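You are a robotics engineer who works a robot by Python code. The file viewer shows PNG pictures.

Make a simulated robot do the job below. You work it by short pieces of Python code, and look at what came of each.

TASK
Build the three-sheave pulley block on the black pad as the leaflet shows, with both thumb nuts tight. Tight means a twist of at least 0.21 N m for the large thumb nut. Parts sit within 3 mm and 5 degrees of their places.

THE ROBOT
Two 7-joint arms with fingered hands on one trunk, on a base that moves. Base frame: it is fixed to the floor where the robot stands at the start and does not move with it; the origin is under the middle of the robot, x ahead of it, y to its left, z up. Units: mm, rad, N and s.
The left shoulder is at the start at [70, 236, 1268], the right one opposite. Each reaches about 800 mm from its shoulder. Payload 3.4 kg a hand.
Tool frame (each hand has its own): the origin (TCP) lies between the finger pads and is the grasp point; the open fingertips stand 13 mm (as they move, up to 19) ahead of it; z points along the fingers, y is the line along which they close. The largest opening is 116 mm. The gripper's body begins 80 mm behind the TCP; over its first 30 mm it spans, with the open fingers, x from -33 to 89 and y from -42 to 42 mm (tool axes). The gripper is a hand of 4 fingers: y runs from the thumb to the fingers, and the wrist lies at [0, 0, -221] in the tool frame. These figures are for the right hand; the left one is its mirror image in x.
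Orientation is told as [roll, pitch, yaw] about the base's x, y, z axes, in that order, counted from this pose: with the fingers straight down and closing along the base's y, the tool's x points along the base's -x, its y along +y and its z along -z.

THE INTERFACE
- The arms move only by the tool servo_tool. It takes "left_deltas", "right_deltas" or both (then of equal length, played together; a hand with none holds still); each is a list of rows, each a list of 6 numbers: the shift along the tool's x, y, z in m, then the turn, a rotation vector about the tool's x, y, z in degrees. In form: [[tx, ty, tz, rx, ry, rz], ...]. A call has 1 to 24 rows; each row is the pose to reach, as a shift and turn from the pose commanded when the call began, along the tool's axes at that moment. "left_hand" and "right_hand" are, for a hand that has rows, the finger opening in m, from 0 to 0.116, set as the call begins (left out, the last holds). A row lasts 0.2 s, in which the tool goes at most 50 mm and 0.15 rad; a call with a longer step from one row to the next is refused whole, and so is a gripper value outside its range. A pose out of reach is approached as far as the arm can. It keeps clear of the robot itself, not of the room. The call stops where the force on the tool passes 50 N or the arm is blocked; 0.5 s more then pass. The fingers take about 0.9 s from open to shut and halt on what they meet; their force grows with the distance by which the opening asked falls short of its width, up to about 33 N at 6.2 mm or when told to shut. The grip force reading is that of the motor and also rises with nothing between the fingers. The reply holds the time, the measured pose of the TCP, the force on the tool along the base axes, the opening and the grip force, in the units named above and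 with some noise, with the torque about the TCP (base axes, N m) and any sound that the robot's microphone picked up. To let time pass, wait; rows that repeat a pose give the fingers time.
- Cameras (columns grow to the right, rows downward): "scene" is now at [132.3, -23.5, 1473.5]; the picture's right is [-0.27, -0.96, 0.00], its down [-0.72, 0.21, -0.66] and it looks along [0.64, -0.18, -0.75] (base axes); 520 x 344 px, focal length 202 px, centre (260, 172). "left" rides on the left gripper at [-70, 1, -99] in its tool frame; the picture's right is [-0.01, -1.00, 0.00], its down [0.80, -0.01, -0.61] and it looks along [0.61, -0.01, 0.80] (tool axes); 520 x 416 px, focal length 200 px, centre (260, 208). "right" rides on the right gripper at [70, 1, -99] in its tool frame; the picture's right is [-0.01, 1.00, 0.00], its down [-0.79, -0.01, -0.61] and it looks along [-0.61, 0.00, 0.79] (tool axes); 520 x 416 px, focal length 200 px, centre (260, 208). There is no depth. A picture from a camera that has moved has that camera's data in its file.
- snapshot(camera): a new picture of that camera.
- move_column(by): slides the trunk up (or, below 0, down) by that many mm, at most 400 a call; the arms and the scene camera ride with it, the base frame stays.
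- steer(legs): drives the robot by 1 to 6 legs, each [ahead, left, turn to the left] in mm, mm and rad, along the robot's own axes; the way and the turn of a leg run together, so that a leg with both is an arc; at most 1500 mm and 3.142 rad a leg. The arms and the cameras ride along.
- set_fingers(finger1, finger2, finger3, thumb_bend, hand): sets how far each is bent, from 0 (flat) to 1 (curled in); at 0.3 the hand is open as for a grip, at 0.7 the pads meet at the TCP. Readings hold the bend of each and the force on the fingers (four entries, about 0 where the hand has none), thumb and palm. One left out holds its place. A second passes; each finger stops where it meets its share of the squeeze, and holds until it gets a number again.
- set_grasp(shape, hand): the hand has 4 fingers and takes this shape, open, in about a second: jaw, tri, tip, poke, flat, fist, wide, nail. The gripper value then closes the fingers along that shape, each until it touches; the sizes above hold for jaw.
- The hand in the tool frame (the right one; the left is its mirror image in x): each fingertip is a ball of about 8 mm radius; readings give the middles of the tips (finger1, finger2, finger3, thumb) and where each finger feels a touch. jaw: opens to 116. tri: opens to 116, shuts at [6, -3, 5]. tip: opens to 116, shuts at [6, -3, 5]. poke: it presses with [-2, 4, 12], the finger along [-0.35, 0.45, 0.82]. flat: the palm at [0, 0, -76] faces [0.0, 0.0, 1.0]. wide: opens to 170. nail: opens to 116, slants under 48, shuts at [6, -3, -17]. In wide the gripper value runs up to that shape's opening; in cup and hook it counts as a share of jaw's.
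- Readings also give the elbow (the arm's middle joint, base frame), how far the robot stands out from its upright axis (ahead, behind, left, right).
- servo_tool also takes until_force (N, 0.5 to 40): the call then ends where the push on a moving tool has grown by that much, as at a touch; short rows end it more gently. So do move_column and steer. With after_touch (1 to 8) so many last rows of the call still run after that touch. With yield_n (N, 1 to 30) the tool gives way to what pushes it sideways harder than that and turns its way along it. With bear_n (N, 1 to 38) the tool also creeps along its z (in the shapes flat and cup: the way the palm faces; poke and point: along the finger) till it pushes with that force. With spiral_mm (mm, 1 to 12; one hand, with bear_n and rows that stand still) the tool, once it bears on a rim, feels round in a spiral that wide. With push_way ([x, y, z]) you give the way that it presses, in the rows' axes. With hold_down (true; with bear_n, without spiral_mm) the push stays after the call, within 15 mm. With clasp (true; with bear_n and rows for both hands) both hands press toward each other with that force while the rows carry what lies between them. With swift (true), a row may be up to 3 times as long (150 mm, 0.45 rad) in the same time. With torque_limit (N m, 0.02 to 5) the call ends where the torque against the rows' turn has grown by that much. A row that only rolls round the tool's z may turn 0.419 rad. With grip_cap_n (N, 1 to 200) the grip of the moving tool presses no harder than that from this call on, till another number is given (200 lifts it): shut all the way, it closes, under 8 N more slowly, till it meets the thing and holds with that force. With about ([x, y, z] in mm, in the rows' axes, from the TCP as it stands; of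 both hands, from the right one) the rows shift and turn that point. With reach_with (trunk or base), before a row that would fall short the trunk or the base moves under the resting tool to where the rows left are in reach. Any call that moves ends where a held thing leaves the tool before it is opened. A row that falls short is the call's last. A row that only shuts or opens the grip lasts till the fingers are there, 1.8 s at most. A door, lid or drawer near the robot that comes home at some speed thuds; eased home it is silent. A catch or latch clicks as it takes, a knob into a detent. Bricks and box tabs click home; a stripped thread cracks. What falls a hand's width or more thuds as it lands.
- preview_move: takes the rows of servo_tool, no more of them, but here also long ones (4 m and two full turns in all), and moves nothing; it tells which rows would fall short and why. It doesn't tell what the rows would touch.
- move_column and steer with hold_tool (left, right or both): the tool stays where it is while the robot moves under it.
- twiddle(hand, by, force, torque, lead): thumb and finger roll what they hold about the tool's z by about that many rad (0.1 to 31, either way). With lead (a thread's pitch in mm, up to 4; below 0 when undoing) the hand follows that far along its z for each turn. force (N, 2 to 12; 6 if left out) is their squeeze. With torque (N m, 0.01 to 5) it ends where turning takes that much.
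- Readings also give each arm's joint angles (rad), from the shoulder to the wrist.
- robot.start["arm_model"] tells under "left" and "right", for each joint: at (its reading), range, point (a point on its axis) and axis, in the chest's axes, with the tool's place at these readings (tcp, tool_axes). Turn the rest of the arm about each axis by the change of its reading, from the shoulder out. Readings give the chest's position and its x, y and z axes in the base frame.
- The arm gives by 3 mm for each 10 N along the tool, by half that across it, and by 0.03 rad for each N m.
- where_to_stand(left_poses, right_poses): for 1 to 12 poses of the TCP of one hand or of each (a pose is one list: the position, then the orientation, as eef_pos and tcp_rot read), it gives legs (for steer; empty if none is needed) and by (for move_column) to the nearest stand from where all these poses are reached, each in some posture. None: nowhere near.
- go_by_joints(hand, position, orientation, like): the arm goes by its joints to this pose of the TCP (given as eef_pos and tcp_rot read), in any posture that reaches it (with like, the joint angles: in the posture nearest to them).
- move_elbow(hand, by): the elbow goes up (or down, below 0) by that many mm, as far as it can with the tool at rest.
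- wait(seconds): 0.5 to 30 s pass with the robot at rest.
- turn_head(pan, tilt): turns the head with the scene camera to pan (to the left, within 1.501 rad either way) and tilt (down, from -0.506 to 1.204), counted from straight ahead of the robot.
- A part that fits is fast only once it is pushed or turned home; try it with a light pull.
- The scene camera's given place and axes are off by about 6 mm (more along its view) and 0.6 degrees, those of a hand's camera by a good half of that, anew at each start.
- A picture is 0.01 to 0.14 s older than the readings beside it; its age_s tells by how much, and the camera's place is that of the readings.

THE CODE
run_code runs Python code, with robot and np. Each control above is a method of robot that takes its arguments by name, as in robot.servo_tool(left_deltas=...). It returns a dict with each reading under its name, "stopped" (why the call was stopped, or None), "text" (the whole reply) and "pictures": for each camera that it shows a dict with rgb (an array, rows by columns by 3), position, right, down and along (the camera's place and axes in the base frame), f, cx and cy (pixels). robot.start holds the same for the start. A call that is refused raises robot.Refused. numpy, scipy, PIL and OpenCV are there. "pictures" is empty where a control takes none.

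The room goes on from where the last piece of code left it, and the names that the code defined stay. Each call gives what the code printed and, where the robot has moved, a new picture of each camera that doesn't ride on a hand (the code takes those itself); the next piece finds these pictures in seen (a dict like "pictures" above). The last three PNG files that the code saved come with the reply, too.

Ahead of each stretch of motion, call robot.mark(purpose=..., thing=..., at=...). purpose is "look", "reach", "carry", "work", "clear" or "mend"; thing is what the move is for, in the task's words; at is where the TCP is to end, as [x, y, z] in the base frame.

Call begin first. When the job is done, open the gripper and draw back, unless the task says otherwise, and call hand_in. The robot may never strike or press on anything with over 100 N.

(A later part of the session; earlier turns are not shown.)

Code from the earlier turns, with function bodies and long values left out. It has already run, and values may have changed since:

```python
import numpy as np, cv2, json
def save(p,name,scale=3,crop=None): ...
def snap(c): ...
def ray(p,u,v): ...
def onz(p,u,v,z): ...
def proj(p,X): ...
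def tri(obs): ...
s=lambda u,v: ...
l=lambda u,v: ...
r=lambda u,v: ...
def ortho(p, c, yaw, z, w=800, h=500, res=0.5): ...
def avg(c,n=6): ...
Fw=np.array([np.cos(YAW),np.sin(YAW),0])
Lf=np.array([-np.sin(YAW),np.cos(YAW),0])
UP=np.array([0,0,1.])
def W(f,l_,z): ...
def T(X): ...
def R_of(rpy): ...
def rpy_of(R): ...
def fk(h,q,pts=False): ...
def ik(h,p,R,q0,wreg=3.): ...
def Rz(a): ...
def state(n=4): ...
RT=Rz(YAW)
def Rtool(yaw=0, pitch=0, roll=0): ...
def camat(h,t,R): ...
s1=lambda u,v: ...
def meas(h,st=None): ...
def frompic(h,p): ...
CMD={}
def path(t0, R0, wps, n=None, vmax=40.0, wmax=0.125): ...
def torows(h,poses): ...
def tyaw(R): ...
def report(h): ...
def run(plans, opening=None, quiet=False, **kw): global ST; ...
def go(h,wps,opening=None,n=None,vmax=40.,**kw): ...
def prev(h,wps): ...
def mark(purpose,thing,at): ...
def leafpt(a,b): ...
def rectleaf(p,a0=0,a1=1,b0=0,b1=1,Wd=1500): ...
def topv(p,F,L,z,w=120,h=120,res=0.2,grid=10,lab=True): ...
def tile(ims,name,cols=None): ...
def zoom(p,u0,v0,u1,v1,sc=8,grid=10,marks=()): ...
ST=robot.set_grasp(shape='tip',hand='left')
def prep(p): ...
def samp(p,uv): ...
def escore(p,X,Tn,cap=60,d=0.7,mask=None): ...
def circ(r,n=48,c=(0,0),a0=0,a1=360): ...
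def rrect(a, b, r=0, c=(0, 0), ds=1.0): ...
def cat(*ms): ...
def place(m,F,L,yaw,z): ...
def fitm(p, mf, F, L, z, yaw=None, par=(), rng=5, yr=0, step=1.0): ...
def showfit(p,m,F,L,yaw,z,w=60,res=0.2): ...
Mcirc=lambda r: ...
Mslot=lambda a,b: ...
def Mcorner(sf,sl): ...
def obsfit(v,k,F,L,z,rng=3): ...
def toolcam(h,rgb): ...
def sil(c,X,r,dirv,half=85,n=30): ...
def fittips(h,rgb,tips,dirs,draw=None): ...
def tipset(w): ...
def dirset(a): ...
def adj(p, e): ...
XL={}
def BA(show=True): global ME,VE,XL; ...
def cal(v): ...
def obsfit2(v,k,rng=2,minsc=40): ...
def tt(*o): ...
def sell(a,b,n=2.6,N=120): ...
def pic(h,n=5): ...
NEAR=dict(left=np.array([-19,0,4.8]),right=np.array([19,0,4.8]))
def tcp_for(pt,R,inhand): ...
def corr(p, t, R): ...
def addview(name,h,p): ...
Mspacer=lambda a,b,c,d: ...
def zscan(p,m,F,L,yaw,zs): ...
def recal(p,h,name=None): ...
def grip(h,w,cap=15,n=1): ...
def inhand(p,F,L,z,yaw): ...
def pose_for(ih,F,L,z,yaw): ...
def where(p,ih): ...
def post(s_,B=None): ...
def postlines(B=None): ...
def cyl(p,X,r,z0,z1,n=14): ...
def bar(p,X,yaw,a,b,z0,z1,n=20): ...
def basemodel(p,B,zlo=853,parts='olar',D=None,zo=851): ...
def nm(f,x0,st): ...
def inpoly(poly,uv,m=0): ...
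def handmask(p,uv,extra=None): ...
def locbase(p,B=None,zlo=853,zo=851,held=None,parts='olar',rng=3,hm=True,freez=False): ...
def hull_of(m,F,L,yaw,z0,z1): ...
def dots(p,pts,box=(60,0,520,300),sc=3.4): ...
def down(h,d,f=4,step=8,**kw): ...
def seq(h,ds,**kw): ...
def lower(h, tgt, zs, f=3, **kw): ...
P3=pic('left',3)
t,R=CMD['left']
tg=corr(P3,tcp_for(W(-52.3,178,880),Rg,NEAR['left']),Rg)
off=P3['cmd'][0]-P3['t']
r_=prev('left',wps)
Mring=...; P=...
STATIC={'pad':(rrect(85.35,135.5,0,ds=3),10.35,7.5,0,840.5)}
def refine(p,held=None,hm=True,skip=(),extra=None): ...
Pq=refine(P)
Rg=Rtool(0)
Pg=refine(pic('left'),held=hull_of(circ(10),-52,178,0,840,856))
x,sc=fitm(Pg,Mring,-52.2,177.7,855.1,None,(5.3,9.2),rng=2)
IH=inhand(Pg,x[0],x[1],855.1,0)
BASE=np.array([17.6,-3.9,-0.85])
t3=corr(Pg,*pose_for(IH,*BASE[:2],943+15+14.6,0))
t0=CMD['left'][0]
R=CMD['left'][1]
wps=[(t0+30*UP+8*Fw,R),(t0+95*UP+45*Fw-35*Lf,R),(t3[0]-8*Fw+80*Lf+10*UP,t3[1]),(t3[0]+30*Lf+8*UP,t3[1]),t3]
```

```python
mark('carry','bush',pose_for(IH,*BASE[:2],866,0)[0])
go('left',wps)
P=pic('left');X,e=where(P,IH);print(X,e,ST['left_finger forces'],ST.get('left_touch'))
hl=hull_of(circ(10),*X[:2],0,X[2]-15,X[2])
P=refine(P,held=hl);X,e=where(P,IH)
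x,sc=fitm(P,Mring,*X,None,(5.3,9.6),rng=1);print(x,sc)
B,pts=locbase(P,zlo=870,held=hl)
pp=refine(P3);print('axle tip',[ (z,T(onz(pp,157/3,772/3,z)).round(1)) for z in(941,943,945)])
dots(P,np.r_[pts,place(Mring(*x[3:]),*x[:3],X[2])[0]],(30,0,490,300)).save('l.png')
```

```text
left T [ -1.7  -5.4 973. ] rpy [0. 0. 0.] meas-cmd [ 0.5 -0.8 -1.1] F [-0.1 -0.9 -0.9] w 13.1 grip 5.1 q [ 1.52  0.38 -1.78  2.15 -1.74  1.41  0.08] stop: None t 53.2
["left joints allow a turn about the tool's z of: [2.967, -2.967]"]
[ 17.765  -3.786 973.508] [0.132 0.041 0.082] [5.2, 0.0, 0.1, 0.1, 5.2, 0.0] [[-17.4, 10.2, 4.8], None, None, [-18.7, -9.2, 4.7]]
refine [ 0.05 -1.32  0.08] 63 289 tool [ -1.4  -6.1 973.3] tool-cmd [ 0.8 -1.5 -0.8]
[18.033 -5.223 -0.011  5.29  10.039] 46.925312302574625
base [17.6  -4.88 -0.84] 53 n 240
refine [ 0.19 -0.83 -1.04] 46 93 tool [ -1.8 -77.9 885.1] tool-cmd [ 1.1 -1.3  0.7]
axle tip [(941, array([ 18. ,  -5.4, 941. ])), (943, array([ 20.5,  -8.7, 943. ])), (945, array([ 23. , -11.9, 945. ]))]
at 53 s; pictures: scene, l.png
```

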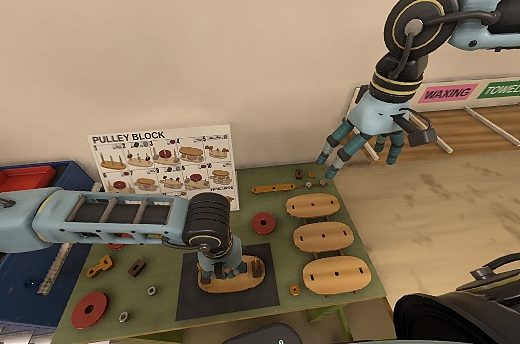

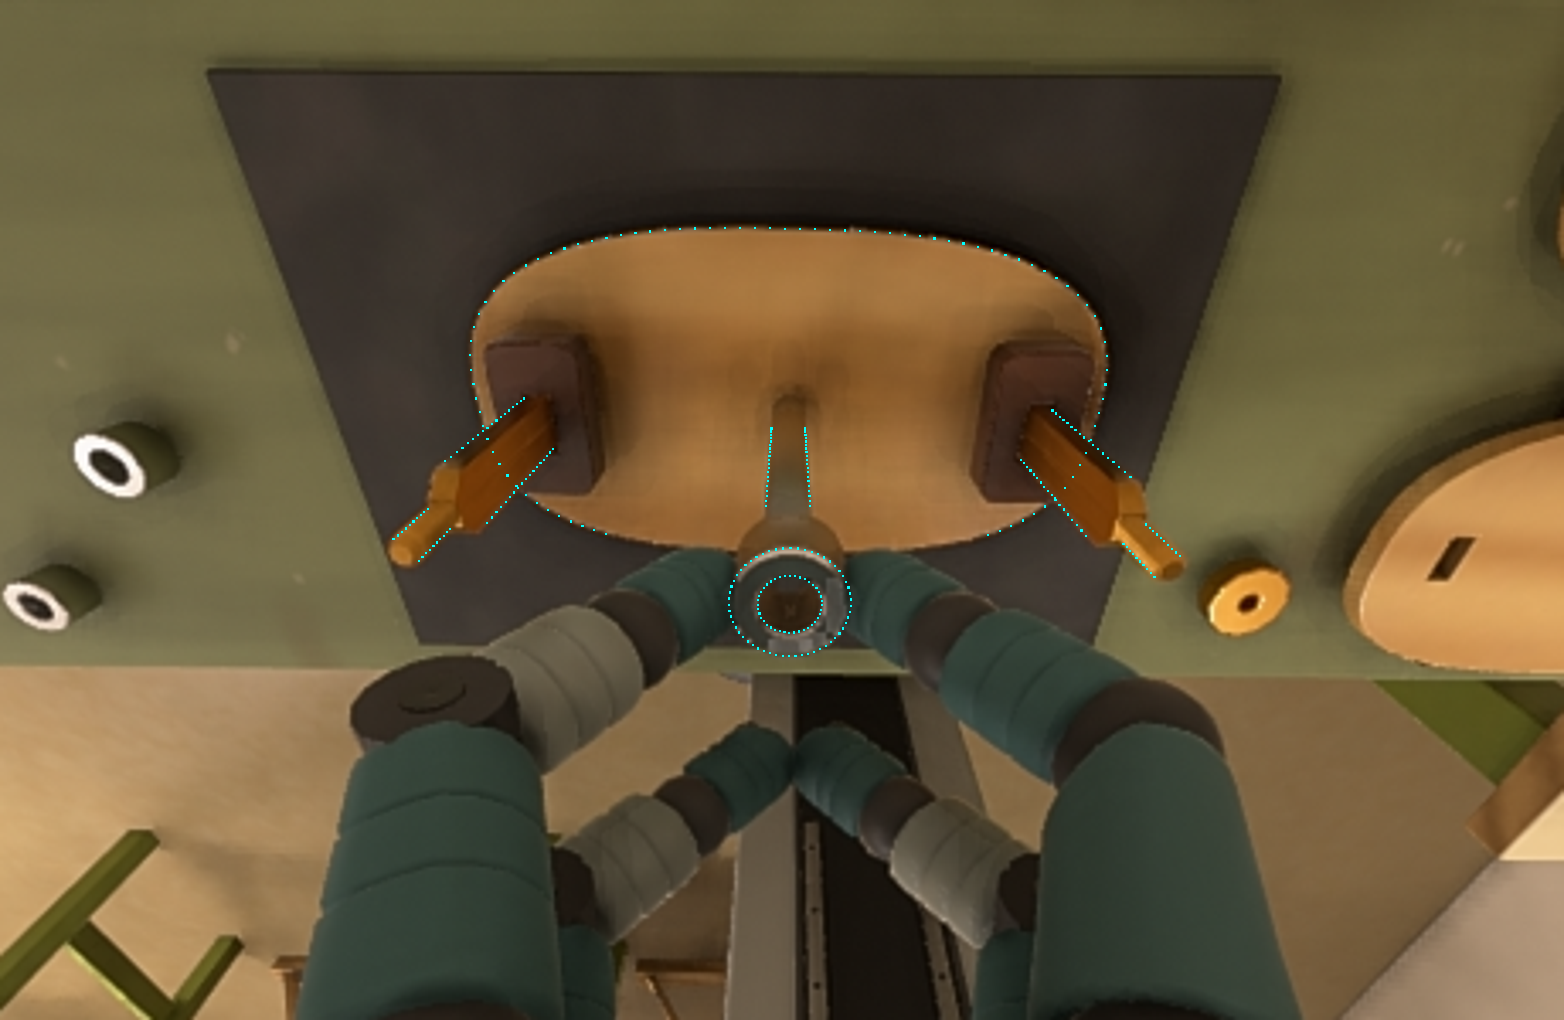

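```python
IH=inhand(P,17.9,-5.2,X[2],0);BASE=B.copy()
tg=corr(P,*pose_for(IH,*B[:2],X[2],0))
lower('left',tg,[7,14,17,19,21,23,25,28,32,42,52,62,72,82,92,98,102,104.5,106])
P3=pic('left',3);print(where(P3,IH),ST['left_finger forces']);save(P3,'l.png',3)
```

```text
left T [ -2.   -4.5 869.2] rpy [-0.1  0.  -0. ] meas-cmd [ 0.5 -0.3  1.1] F [-0.6 -0.3 -0.6] w 12.4 grip 5.4 q [ 1.33  0.33 -1.96  1.99 -1.99  1.25  0.06] stop: None t 58.7
["left joints allow a turn about the tool's z of: [3.142, -3.665]"]
(array([ 18.167,  -2.95 , 868.918]), array([-0.103, -0.101, -0.094])) [5.2, 0.0, 0.0, 0.0, 5.7, 0.0]
at 59 s; pictures: scene, l.png
```

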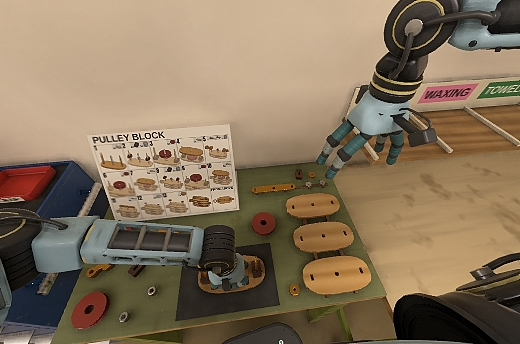

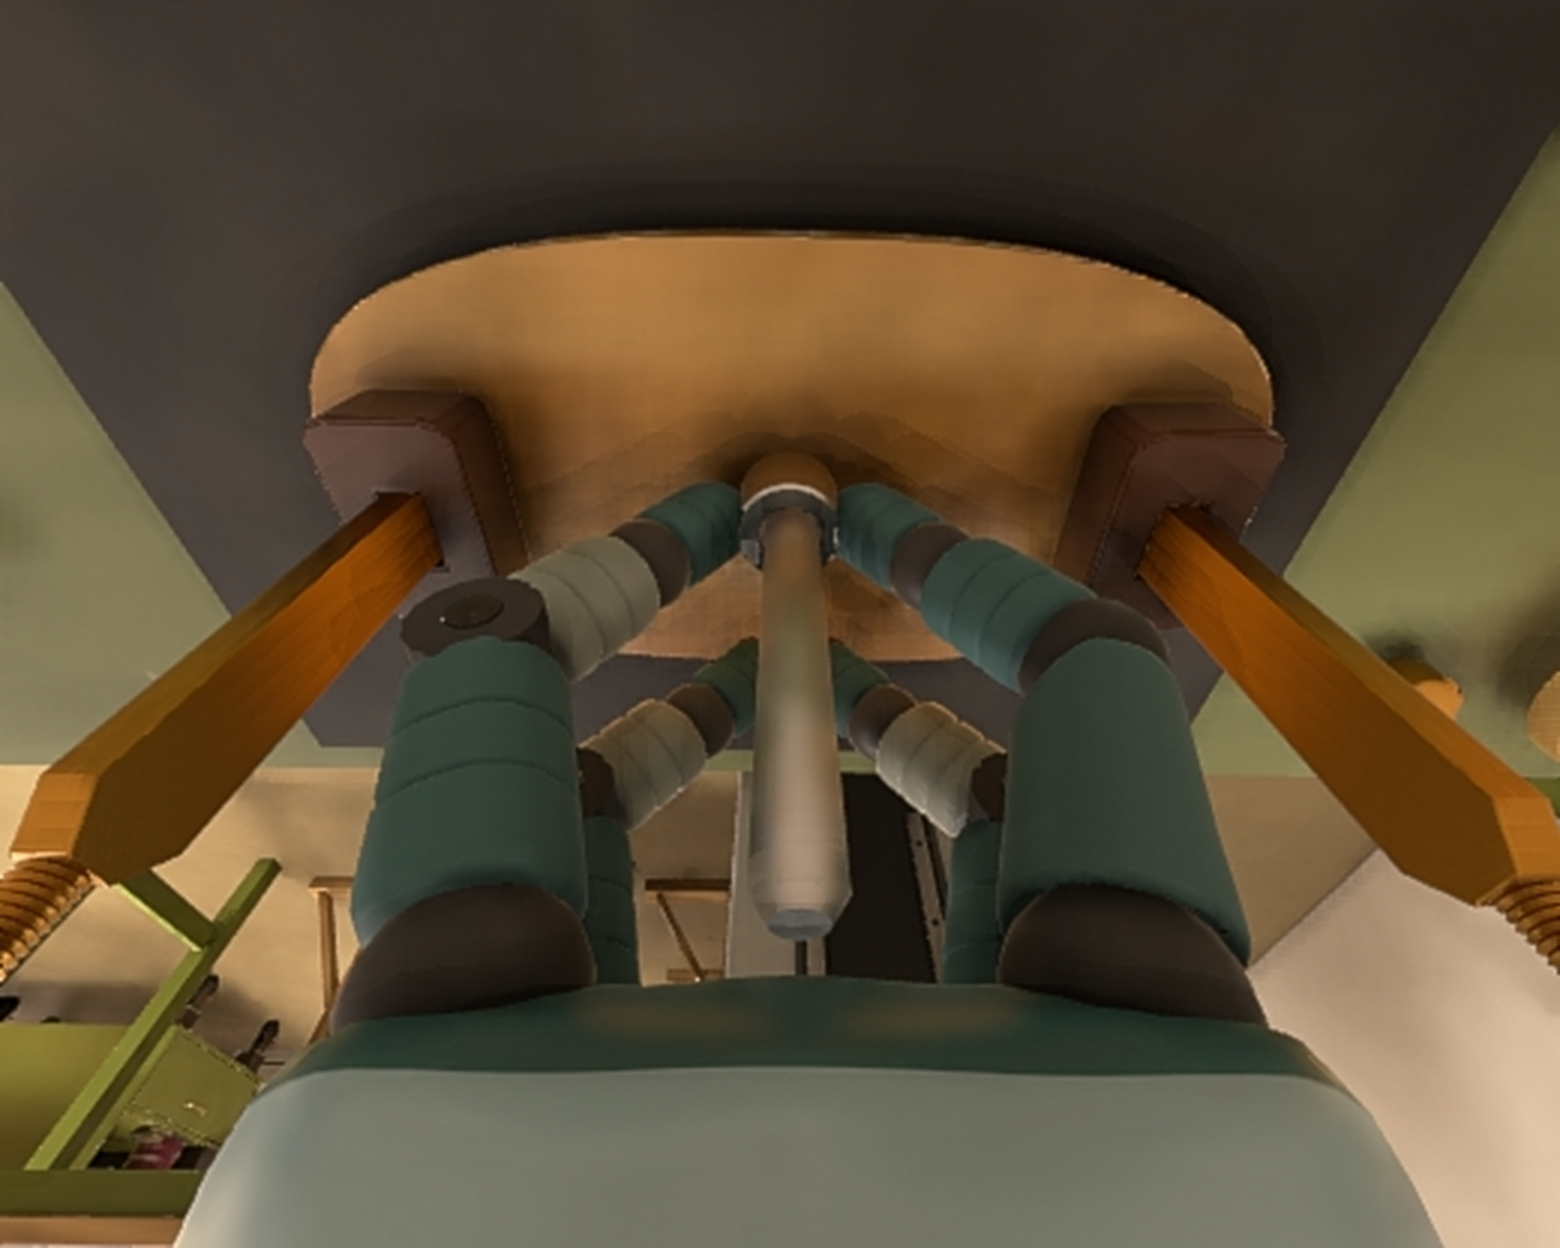

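```python
S4_=avg('scene',3);S4c=adj(S4_,ME['scene'])
cL1,cS0,cS2,cL2=[cal(v) for v in('L1','S0','S2','L2')]
tile([zoom(cS2,0,150,130,344,4),zoom(cL1,0,0,130,194,4),zoom(cS0,40,100,170,260,4)],'l.png')
```

```text
at 59 s; pictures: l.png
```

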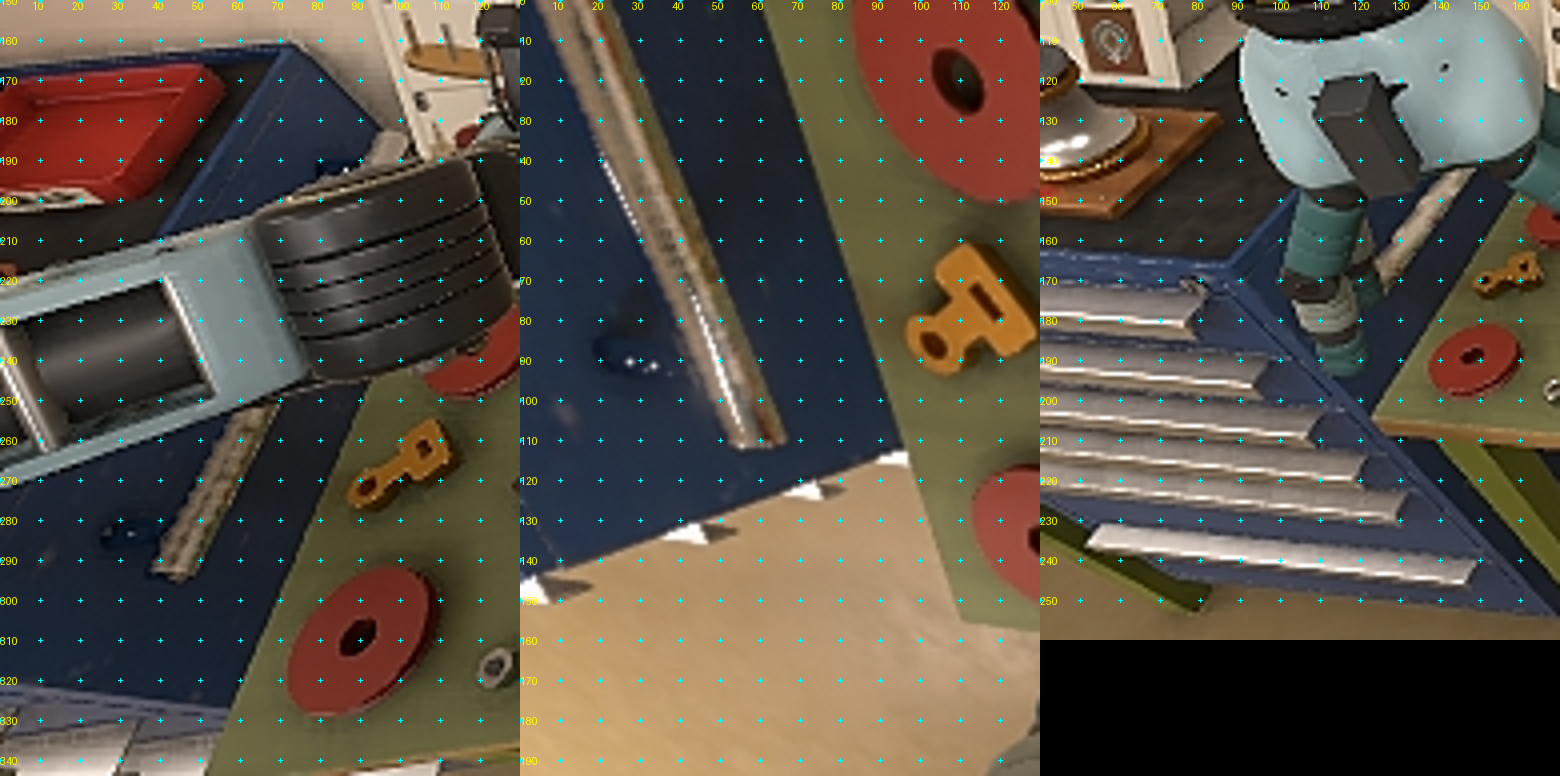

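```python
print('handle near end',tt((cS2,43,293.5),(cL1,60,111)))
print('handle mount',tt((cS2,30,283),(cL1,25,87)))
z=tt((cS2,43,293.5),(cL1,60,111))[0][2]
print('handle far',T(onz(cS2,97,184,z)),T(onz(cL1,13,0,z)))
for zz in (980,1020,1060): print(zz,T(onz(cS0,87,166,zz)).round(),T(onz(cS2,72,161,zz)).round(),T(onz(cS2,40,209,zz)).round())
print('table left edge',T(onz(cL1,110,154,840)),T(onz(cL1,61,0,840)))
```

```text
handle near end (array([ 21. , 472.2, 888.2]), [[0.2, -0.0], [-0.2, 0.0]])
handle mount (array([ 53.6, 525.5, 881.9]), [[0.6, 0.0], [-0.8, 0.0]])
handle far [380.267 479.453 888.2  ] [176.523 472.04  888.2  ]
980 [-33. 519. 980.] [416. 522. 980.] [221. 520. 980.]
1020 [ -66.  468. 1020.] [ 369.  475. 1020.] [ 191.  472. 1020.]
1060 [ -99.  417. 1060.] [ 323.  428. 1060.] [ 160.  425. 1060.]
table left edge [-83.281 435.636 840.   ] [189.387 434.959 840.   ]
at 59 s; pictures: none, as the robot has not moved
```

```python
t,R=CMD['left'];off=P3['cmd'][0]-P3['t'];mark('clear','bush',t+110*UP)
run({'left':[(t,R)]},{'left':26},quiet=True)
go('left',[(W(-2,-4,982)+off,R)])
Pv=pic('left',3)
Rg=Rtool(-58);MID=np.array([0,0,4.8])
tg=(tcp_for(W(-22.7,362.7,885),Rg,MID)+off,Rg)
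mark('reach','sheave',tcp_for(W(-22.7,362.7,850),Rg,MID))
wps=[(W(-2,150,982)+off,Rtool(-20)),(W(-15,320,935)+off,Rtool(-50)),tg]
r_=prev('left',wps)
if 'every row' in r_['text']:
    go('left',wps,opening=94)
    P=refine(pic('left'),skip=('shA',))
    x,sc=fitm(P,Mring,-22.7,362.7,854.9,None,(9.9,38.3),rng=2);print(x,sc)
    save(P,'l.png',3);zoom(Pv,100,40,420,220,4.5,0).save('r.png')
```

```text
left T [ -2.2  -3.3 982.3] rpy [-0.1 -0.1 -0. ] meas-cmd [1.2 1.2 0.8] F [-0.4 -0.5  0.1] w 25.2 grip 0.2 q [ 1.52  0.39 -1.76  2.17 -1.73  1.42  0.08] stop: None t 61.7
["left joints allow a turn about the tool's z of: [2.967, -2.967]"]
every row is in reach
left fingertips at the last pose, as now bent (base frame): [[719.0, 252.0, 882.0], [712.0, 289.0, 883.0], [670.0, 282.0, 883.0], [677.0, 244.0, 883.0]]
left T [-24.3 361.  887.1] rpy [ -0.2   0.3 -57.9] meas-cmd [-0.2 -1.2 -2.2] F [-1.  -0.2 -0.2] w 95.6 grip 0.1 q [ 1.44  1.57 -2.    2.11 -1.88  1.1  -2.11] stop: None t 65.3
["left joints allow a turn about the tool's z of: [0.873, -5.061]"]
refine [0.09 0.3  0.19] 56 76 tool [-23.4 362.2 887.4] tool-cmd [ 0.7  0.  -1.8]
[-22.327 362.318   0.007  10.514  39.658] 51.38734129695734
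at 65 s; pictures: scene, l.png, r.png
```

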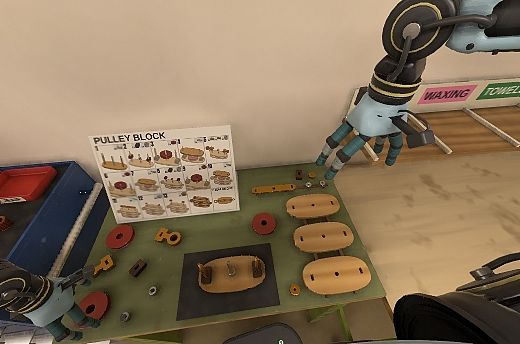

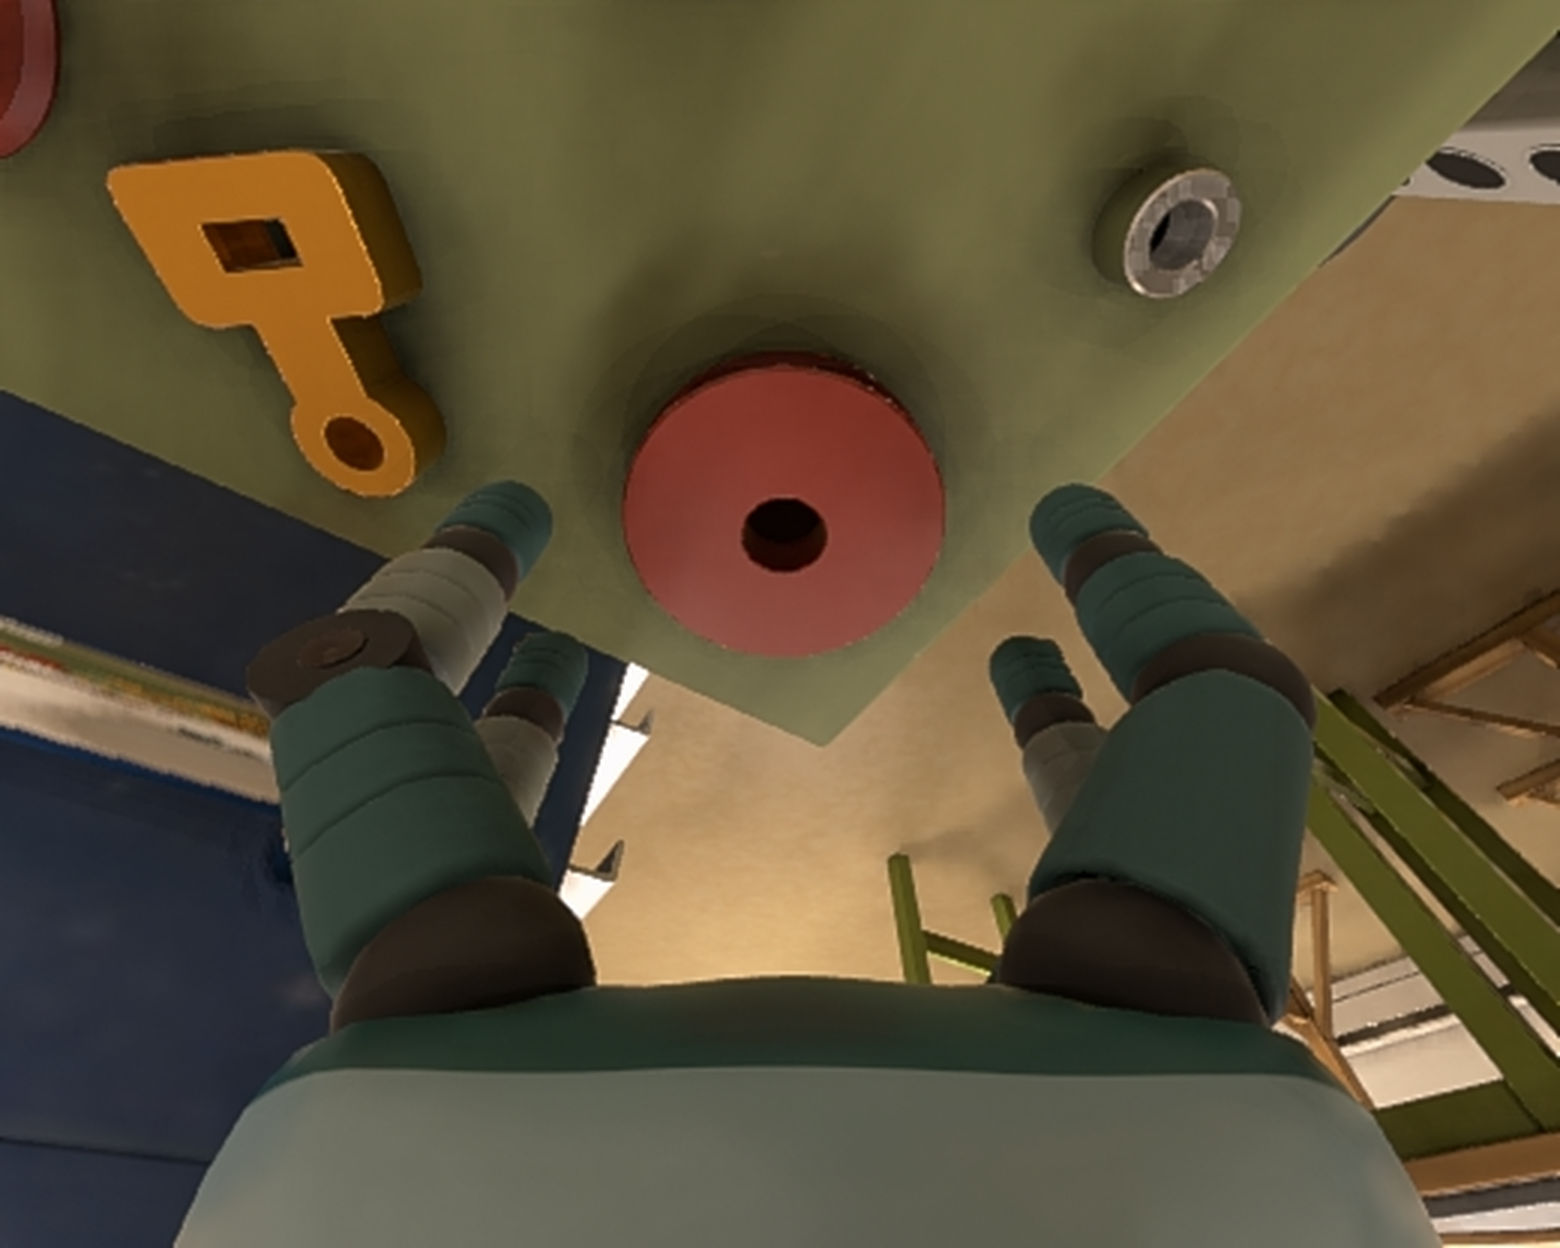

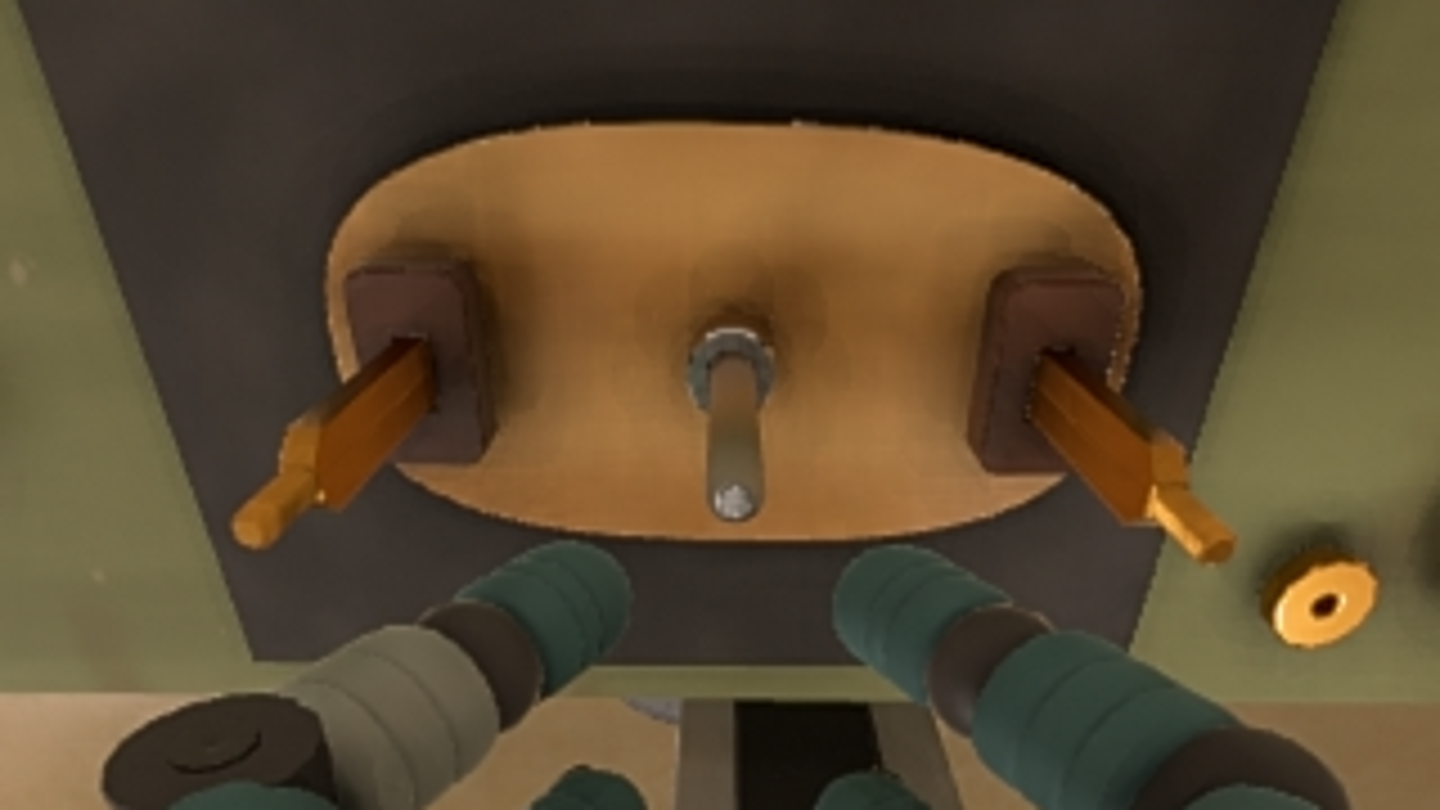

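```python
go('left',[corr(P,tcp_for(W(x[0],x[1],850.0),Rg,MID),Rg)],n=5)
grip('left',55,12)
del STATIC['shA']
for k in('shB','shC'): STATIC[k]=(cat(circ(10.3,24),circ(39.6,50)),*XL[k][:2],0,854.9)
for k in('b1','b2'): STATIC[k]=(cat(circ(5.5,14),circ(9.6,22)),*XL[k][:2],0,855.1)
Pg=refine(pic('left'),held=hull_of(circ(40),-22.5,362.5,0,840,856));print(ST.get('left_touch'))
def fitz(p,m,F,L,z,yaw=0,useyaw=False):
    # position incl. height from the known size
    if useyaw: return nm(lambda x:-escore(p,*place(m,x[0],x[1],x[3],x[2])),[F,L,z,yaw],[.5,.5,.8,1])
    return nm(lambda x:-escore(p,*place(m,x[0],x[1],yaw,x[2])),[F,L,z],[.5,.5,.8])
x,sc=fitm(Pg,Mring,-22.4,362.4,854.9,None,(10.4,39.6),rng=2);print(x,sc)
print(fitz(Pg,Mring(10.4,39.6),x[0],x[1],855))
dots(Pg,place(Mring(*x[3:]),*x[:3],854.9)[0],(110,60,410,280),5).save('l.png')
```

```text
left T [-23.3 362.4 855.7] rpy [  0.1  -0.2 -57.9] meas-cmd [-0.3  0.1 -0.9] F [-0.1  0.1  0.3] w 95.6 grip 0.1 q [ 1.37  1.5  -2.03  2.04 -1.92  0.99 -2.08] stop: None t 66.9
["left joints allow a turn about the tool's z of: [0.873, -5.061]"]
left T [-23.3 362.6 855.6] rpy [  0.2  -0.2 -57.8] meas-cmd [-0.3  0.3 -1. ] F [-0.6  1.  -0.3] w 65.8 grip 11.7 q [ 1.37  1.5  -2.03  2.04 -1.92  0.99 -2.08] stop: None t 68.0
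["left joints allow a turn about the tool's z of: [0.873, -5.061]"]
[[-18.9, 40.9, 5.0], [18.9, 39.3, 5.1], [19.4, -40.9, 5.4], [-18.6, -40.5, 5.0]] [9.4, 8.6, 9.2, 0.1, 8.1, 0.1]
refine [ 0.27  1.14 -0.26] 53 76 tool [-22.4 362.9 855.2] tool-cmd [ 0.6  0.6 -1.4]
[[-14.7, 36.5, 5.7], [16.7, 33.6, 5.5], [15.0, -37.0, 4.3], [-16.2, -35.5, 4.0]]
[-22.814 362.848   0.014  10.671  39.397] 51.537631749764444
(array([-22.912, 362.998, 854.625]), np.float64(49.999237060546875))
at 68 s; pictures: scene, l.png
```

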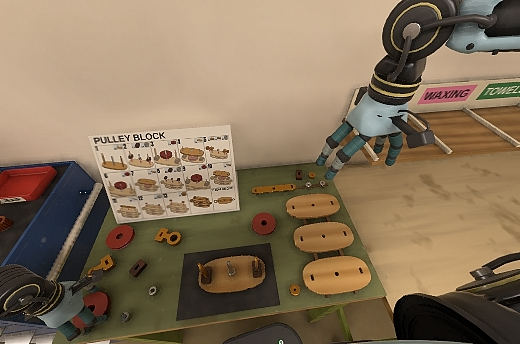

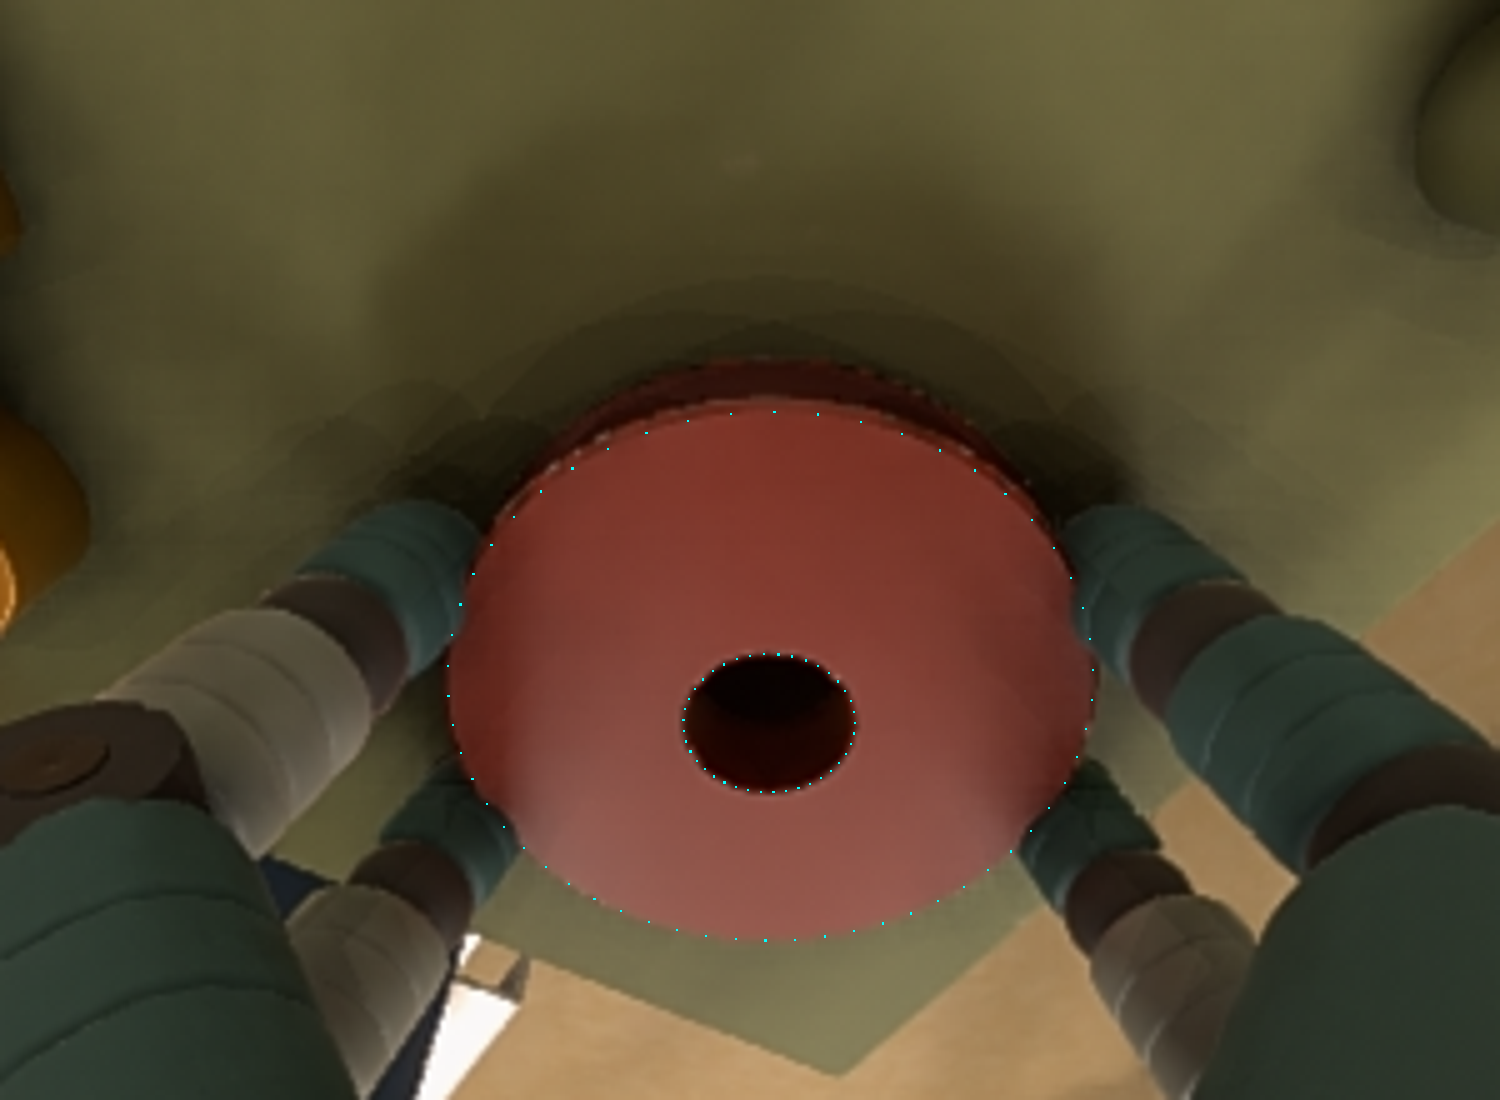

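```python
IH=inhand(Pg,x[0],x[1],854.9,0);print(IH[0]);SHV=Mring(10.65,39.4)
t3=corr(Pg,*pose_for(IH,*BASE[:2],972,0));t0,R=CMD['left']
wps=[(t0+40*UP+3*Fw-8*Lf,R),(t0+105*UP+30*Fw-130*Lf,R),(t3[0]+120*Lf+12*UP,t3[1]),(t3[0]+35*Lf+10*UP,t3[1]),t3]
mark('carry','sheave',pose_for(IH,*BASE[:2],866,0)[0])
go('left',wps)
P=pic('left');X,e=where(P,IH);print(X,e,ST['left_finger forces'])
hl=hull_of(circ(40),*X[:2],0,X[2]-15,X[2])
P=refine(P,held=hl);X,e=where(P,IH)
x,sc=fitz(P,SHV,*X);print(X,x,sc)
B,pts=locbase(P,zlo=870,held=hl)
dots(P,np.r_[pts,place(SHV,*x[:2],0,x[2])[0]],(30,0,490,300)).save('l.png')
```

```text
[ 0.134 -0.369  0.291]
left T [ 17.7  -3.1 973.4] rpy [  0.2  -0.1 -57.8] meas-cmd [ 0.3  2.4 -0.3] F [-0.   0.1 -0.3] w 64.9 grip 11.8 q [ 1.54  0.37 -1.8   2.09 -1.72  1.38 -0.99] stop: None t 72.1
["left joints allow a turn about the tool's z of: [1.92, -4.014]"]
[ 16.56   -3.593 973.371] [-0.093  0.004 -0.1  ] [9.7, 8.8, 9.5, 0.1, 8.3, 0.0]
refine [ 1.44 -0.83  0.3 ] 45 181 tool [ 18.4  -4.3 974. ] tool-cmd [1.  1.1 0.3]
[ 18.001  -4.424 973.674] [ 18.915  -5.426 974.547] 43.441890716552734
base [17.52 -4.52 -0.83] 59 n 125
at 72 s; pictures: scene, l.png
```

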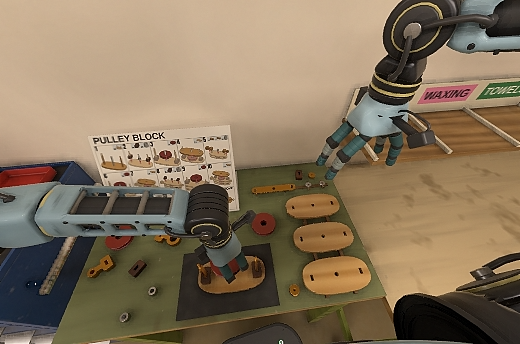

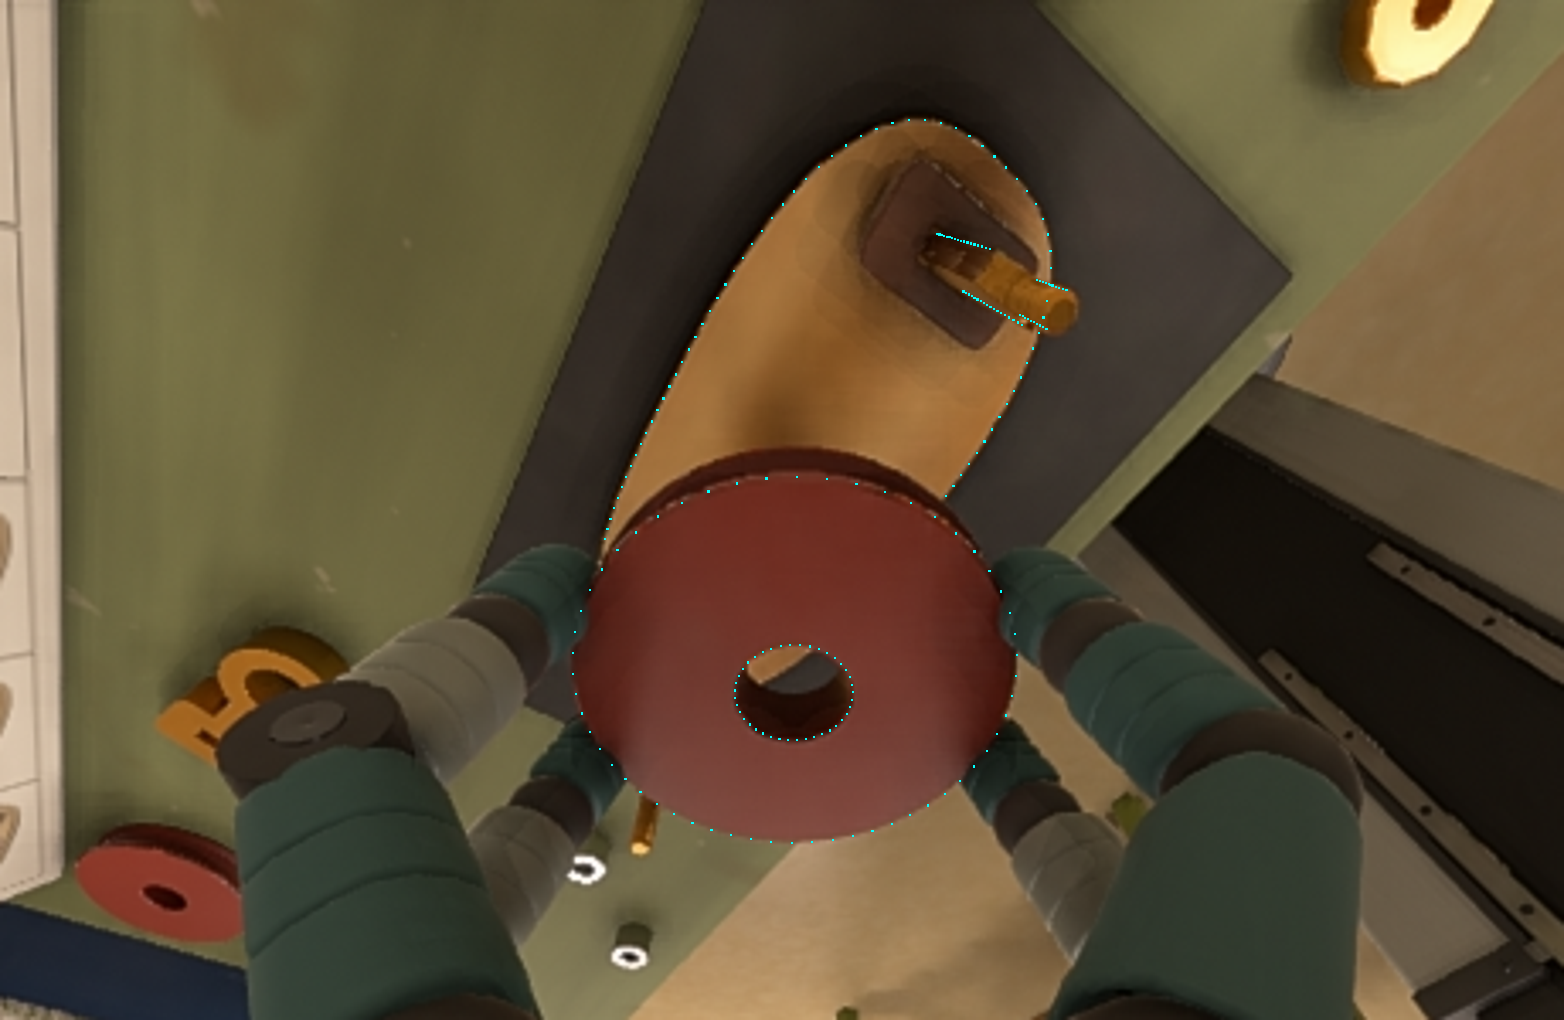

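```python
tg=corr(P,*pose_for(IH,*B[:2],X[2],0))
lower('left',tg,[10,20,30,40,50,60,70,78,83,X[2]-886.5],f=3)
P2=pic('left');X,e=where(P2,IH);hl=hull_of(circ(40),*X[:2],0,X[2]-15,X[2])
P2=refine(P2,held=hl);X,e=where(P2,IH);print(X,e)
x,sc=fitm(P2,Mring,*X,None,(10.65,39.4),rng=1);print(x,sc)
B2,pts=locbase(P2,B,zlo=890,held=hl,rng=2)
ax=nm(lambda y:-escore(P2,*cyl(P2,W(y[0],y[1],0),4.8,892,934,30)),B2[:2],[.5,.5]);print('axle',ax)
dots(P2,np.r_[pts,place(SHV,*x[:2],0,X[2])[0],cyl(P2,W(*B2[:2],0),4.8,892,934,15)[0]],(30,0,490,330)).save('l.png')
```

```text
left T [ 15.8  -4.1 886.7] rpy [  0.2  -0.1 -57.8] meas-cmd [-1.2  1.5  0.2] F [-0.3 -1.1 -0.8] w 64.4 grip 11.4 q [ 1.39  0.32 -1.94  1.96 -1.92  1.25 -1.  ] stop: None t 76.3
["left joints allow a turn about the tool's z of: [2.094, -4.712]"]
refine [ 0.55 -1.23 -0.84] 54 159 tool [ 17.5  -4.4 886.1] tool-cmd [ 0.6  1.1 -0.4]
[ 17.16   -4.495 885.856] [ 0.075 -0.067  0.032]
[17.548 -4.458 -0.02  10.829 39.535] 39.46065572758829
base [17.52 -4.47 -0.67] 53 n 96
axle (array([19.972, -8.263]), np.float64(42.5158576965332))
at 76 s; pictures: scene, l.png
```

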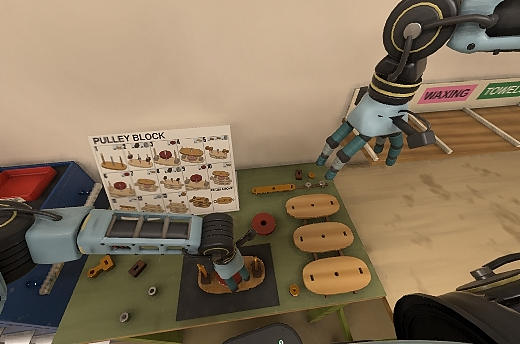

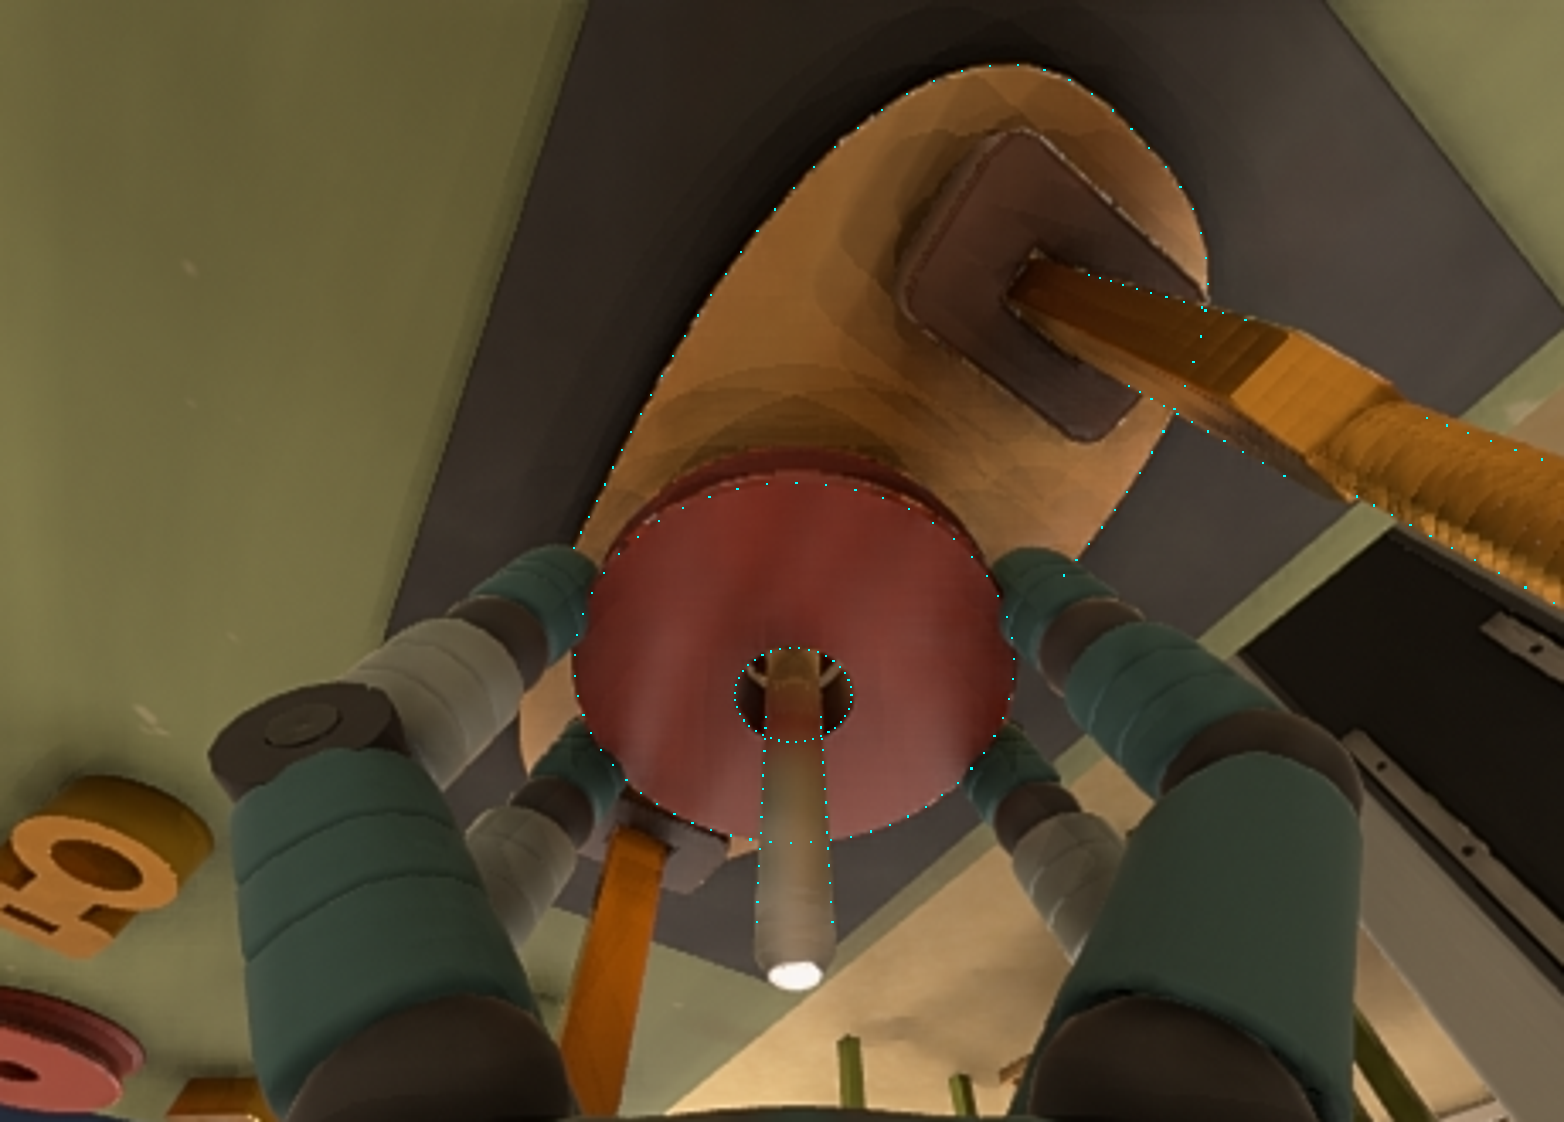

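```python
seq('left',[(0.2,0,-d) for d in (2.5,4.5,6,7.5,9,11,13.5,16,18,19.5)],until_force=3)
P3=pic('left',3);print(where(P3,IH),ST['left_finger forces']);save(P3,'l.png',3)
```

```text
left T [ 16.8  -3.8 883.7] rpy [  0.2  -0.1 -57.8] meas-cmd [0. 0. 0.] F [ 0.1 -0.4 -0.9] w 64.2 grip 11.5 q [ 1.39  0.32 -1.95  1.96 -1.92  1.25 -1.  ] stop: stopped in row 3 (left hand): the force on the tool changed by as much as was asked; the commanded pose now lies on the row's line, as far along as the tool got t 77.4
["left joints allow a turn about the tool's z of: [2.094, -4.712]", "stopped in row 3 (left hand): the force on the tool changed by as much as was asked; the commanded pose now lies on the row's line, as far along as the tool got"]
(array([ 18.246,  -4.008, 884.261]), array([ 0.124, -0.044, -0.02 ])) [10.1, 10.0, 10.8, 0.1, 9.7, 0.0]
at 77 s; pictures: scene, l.png
```

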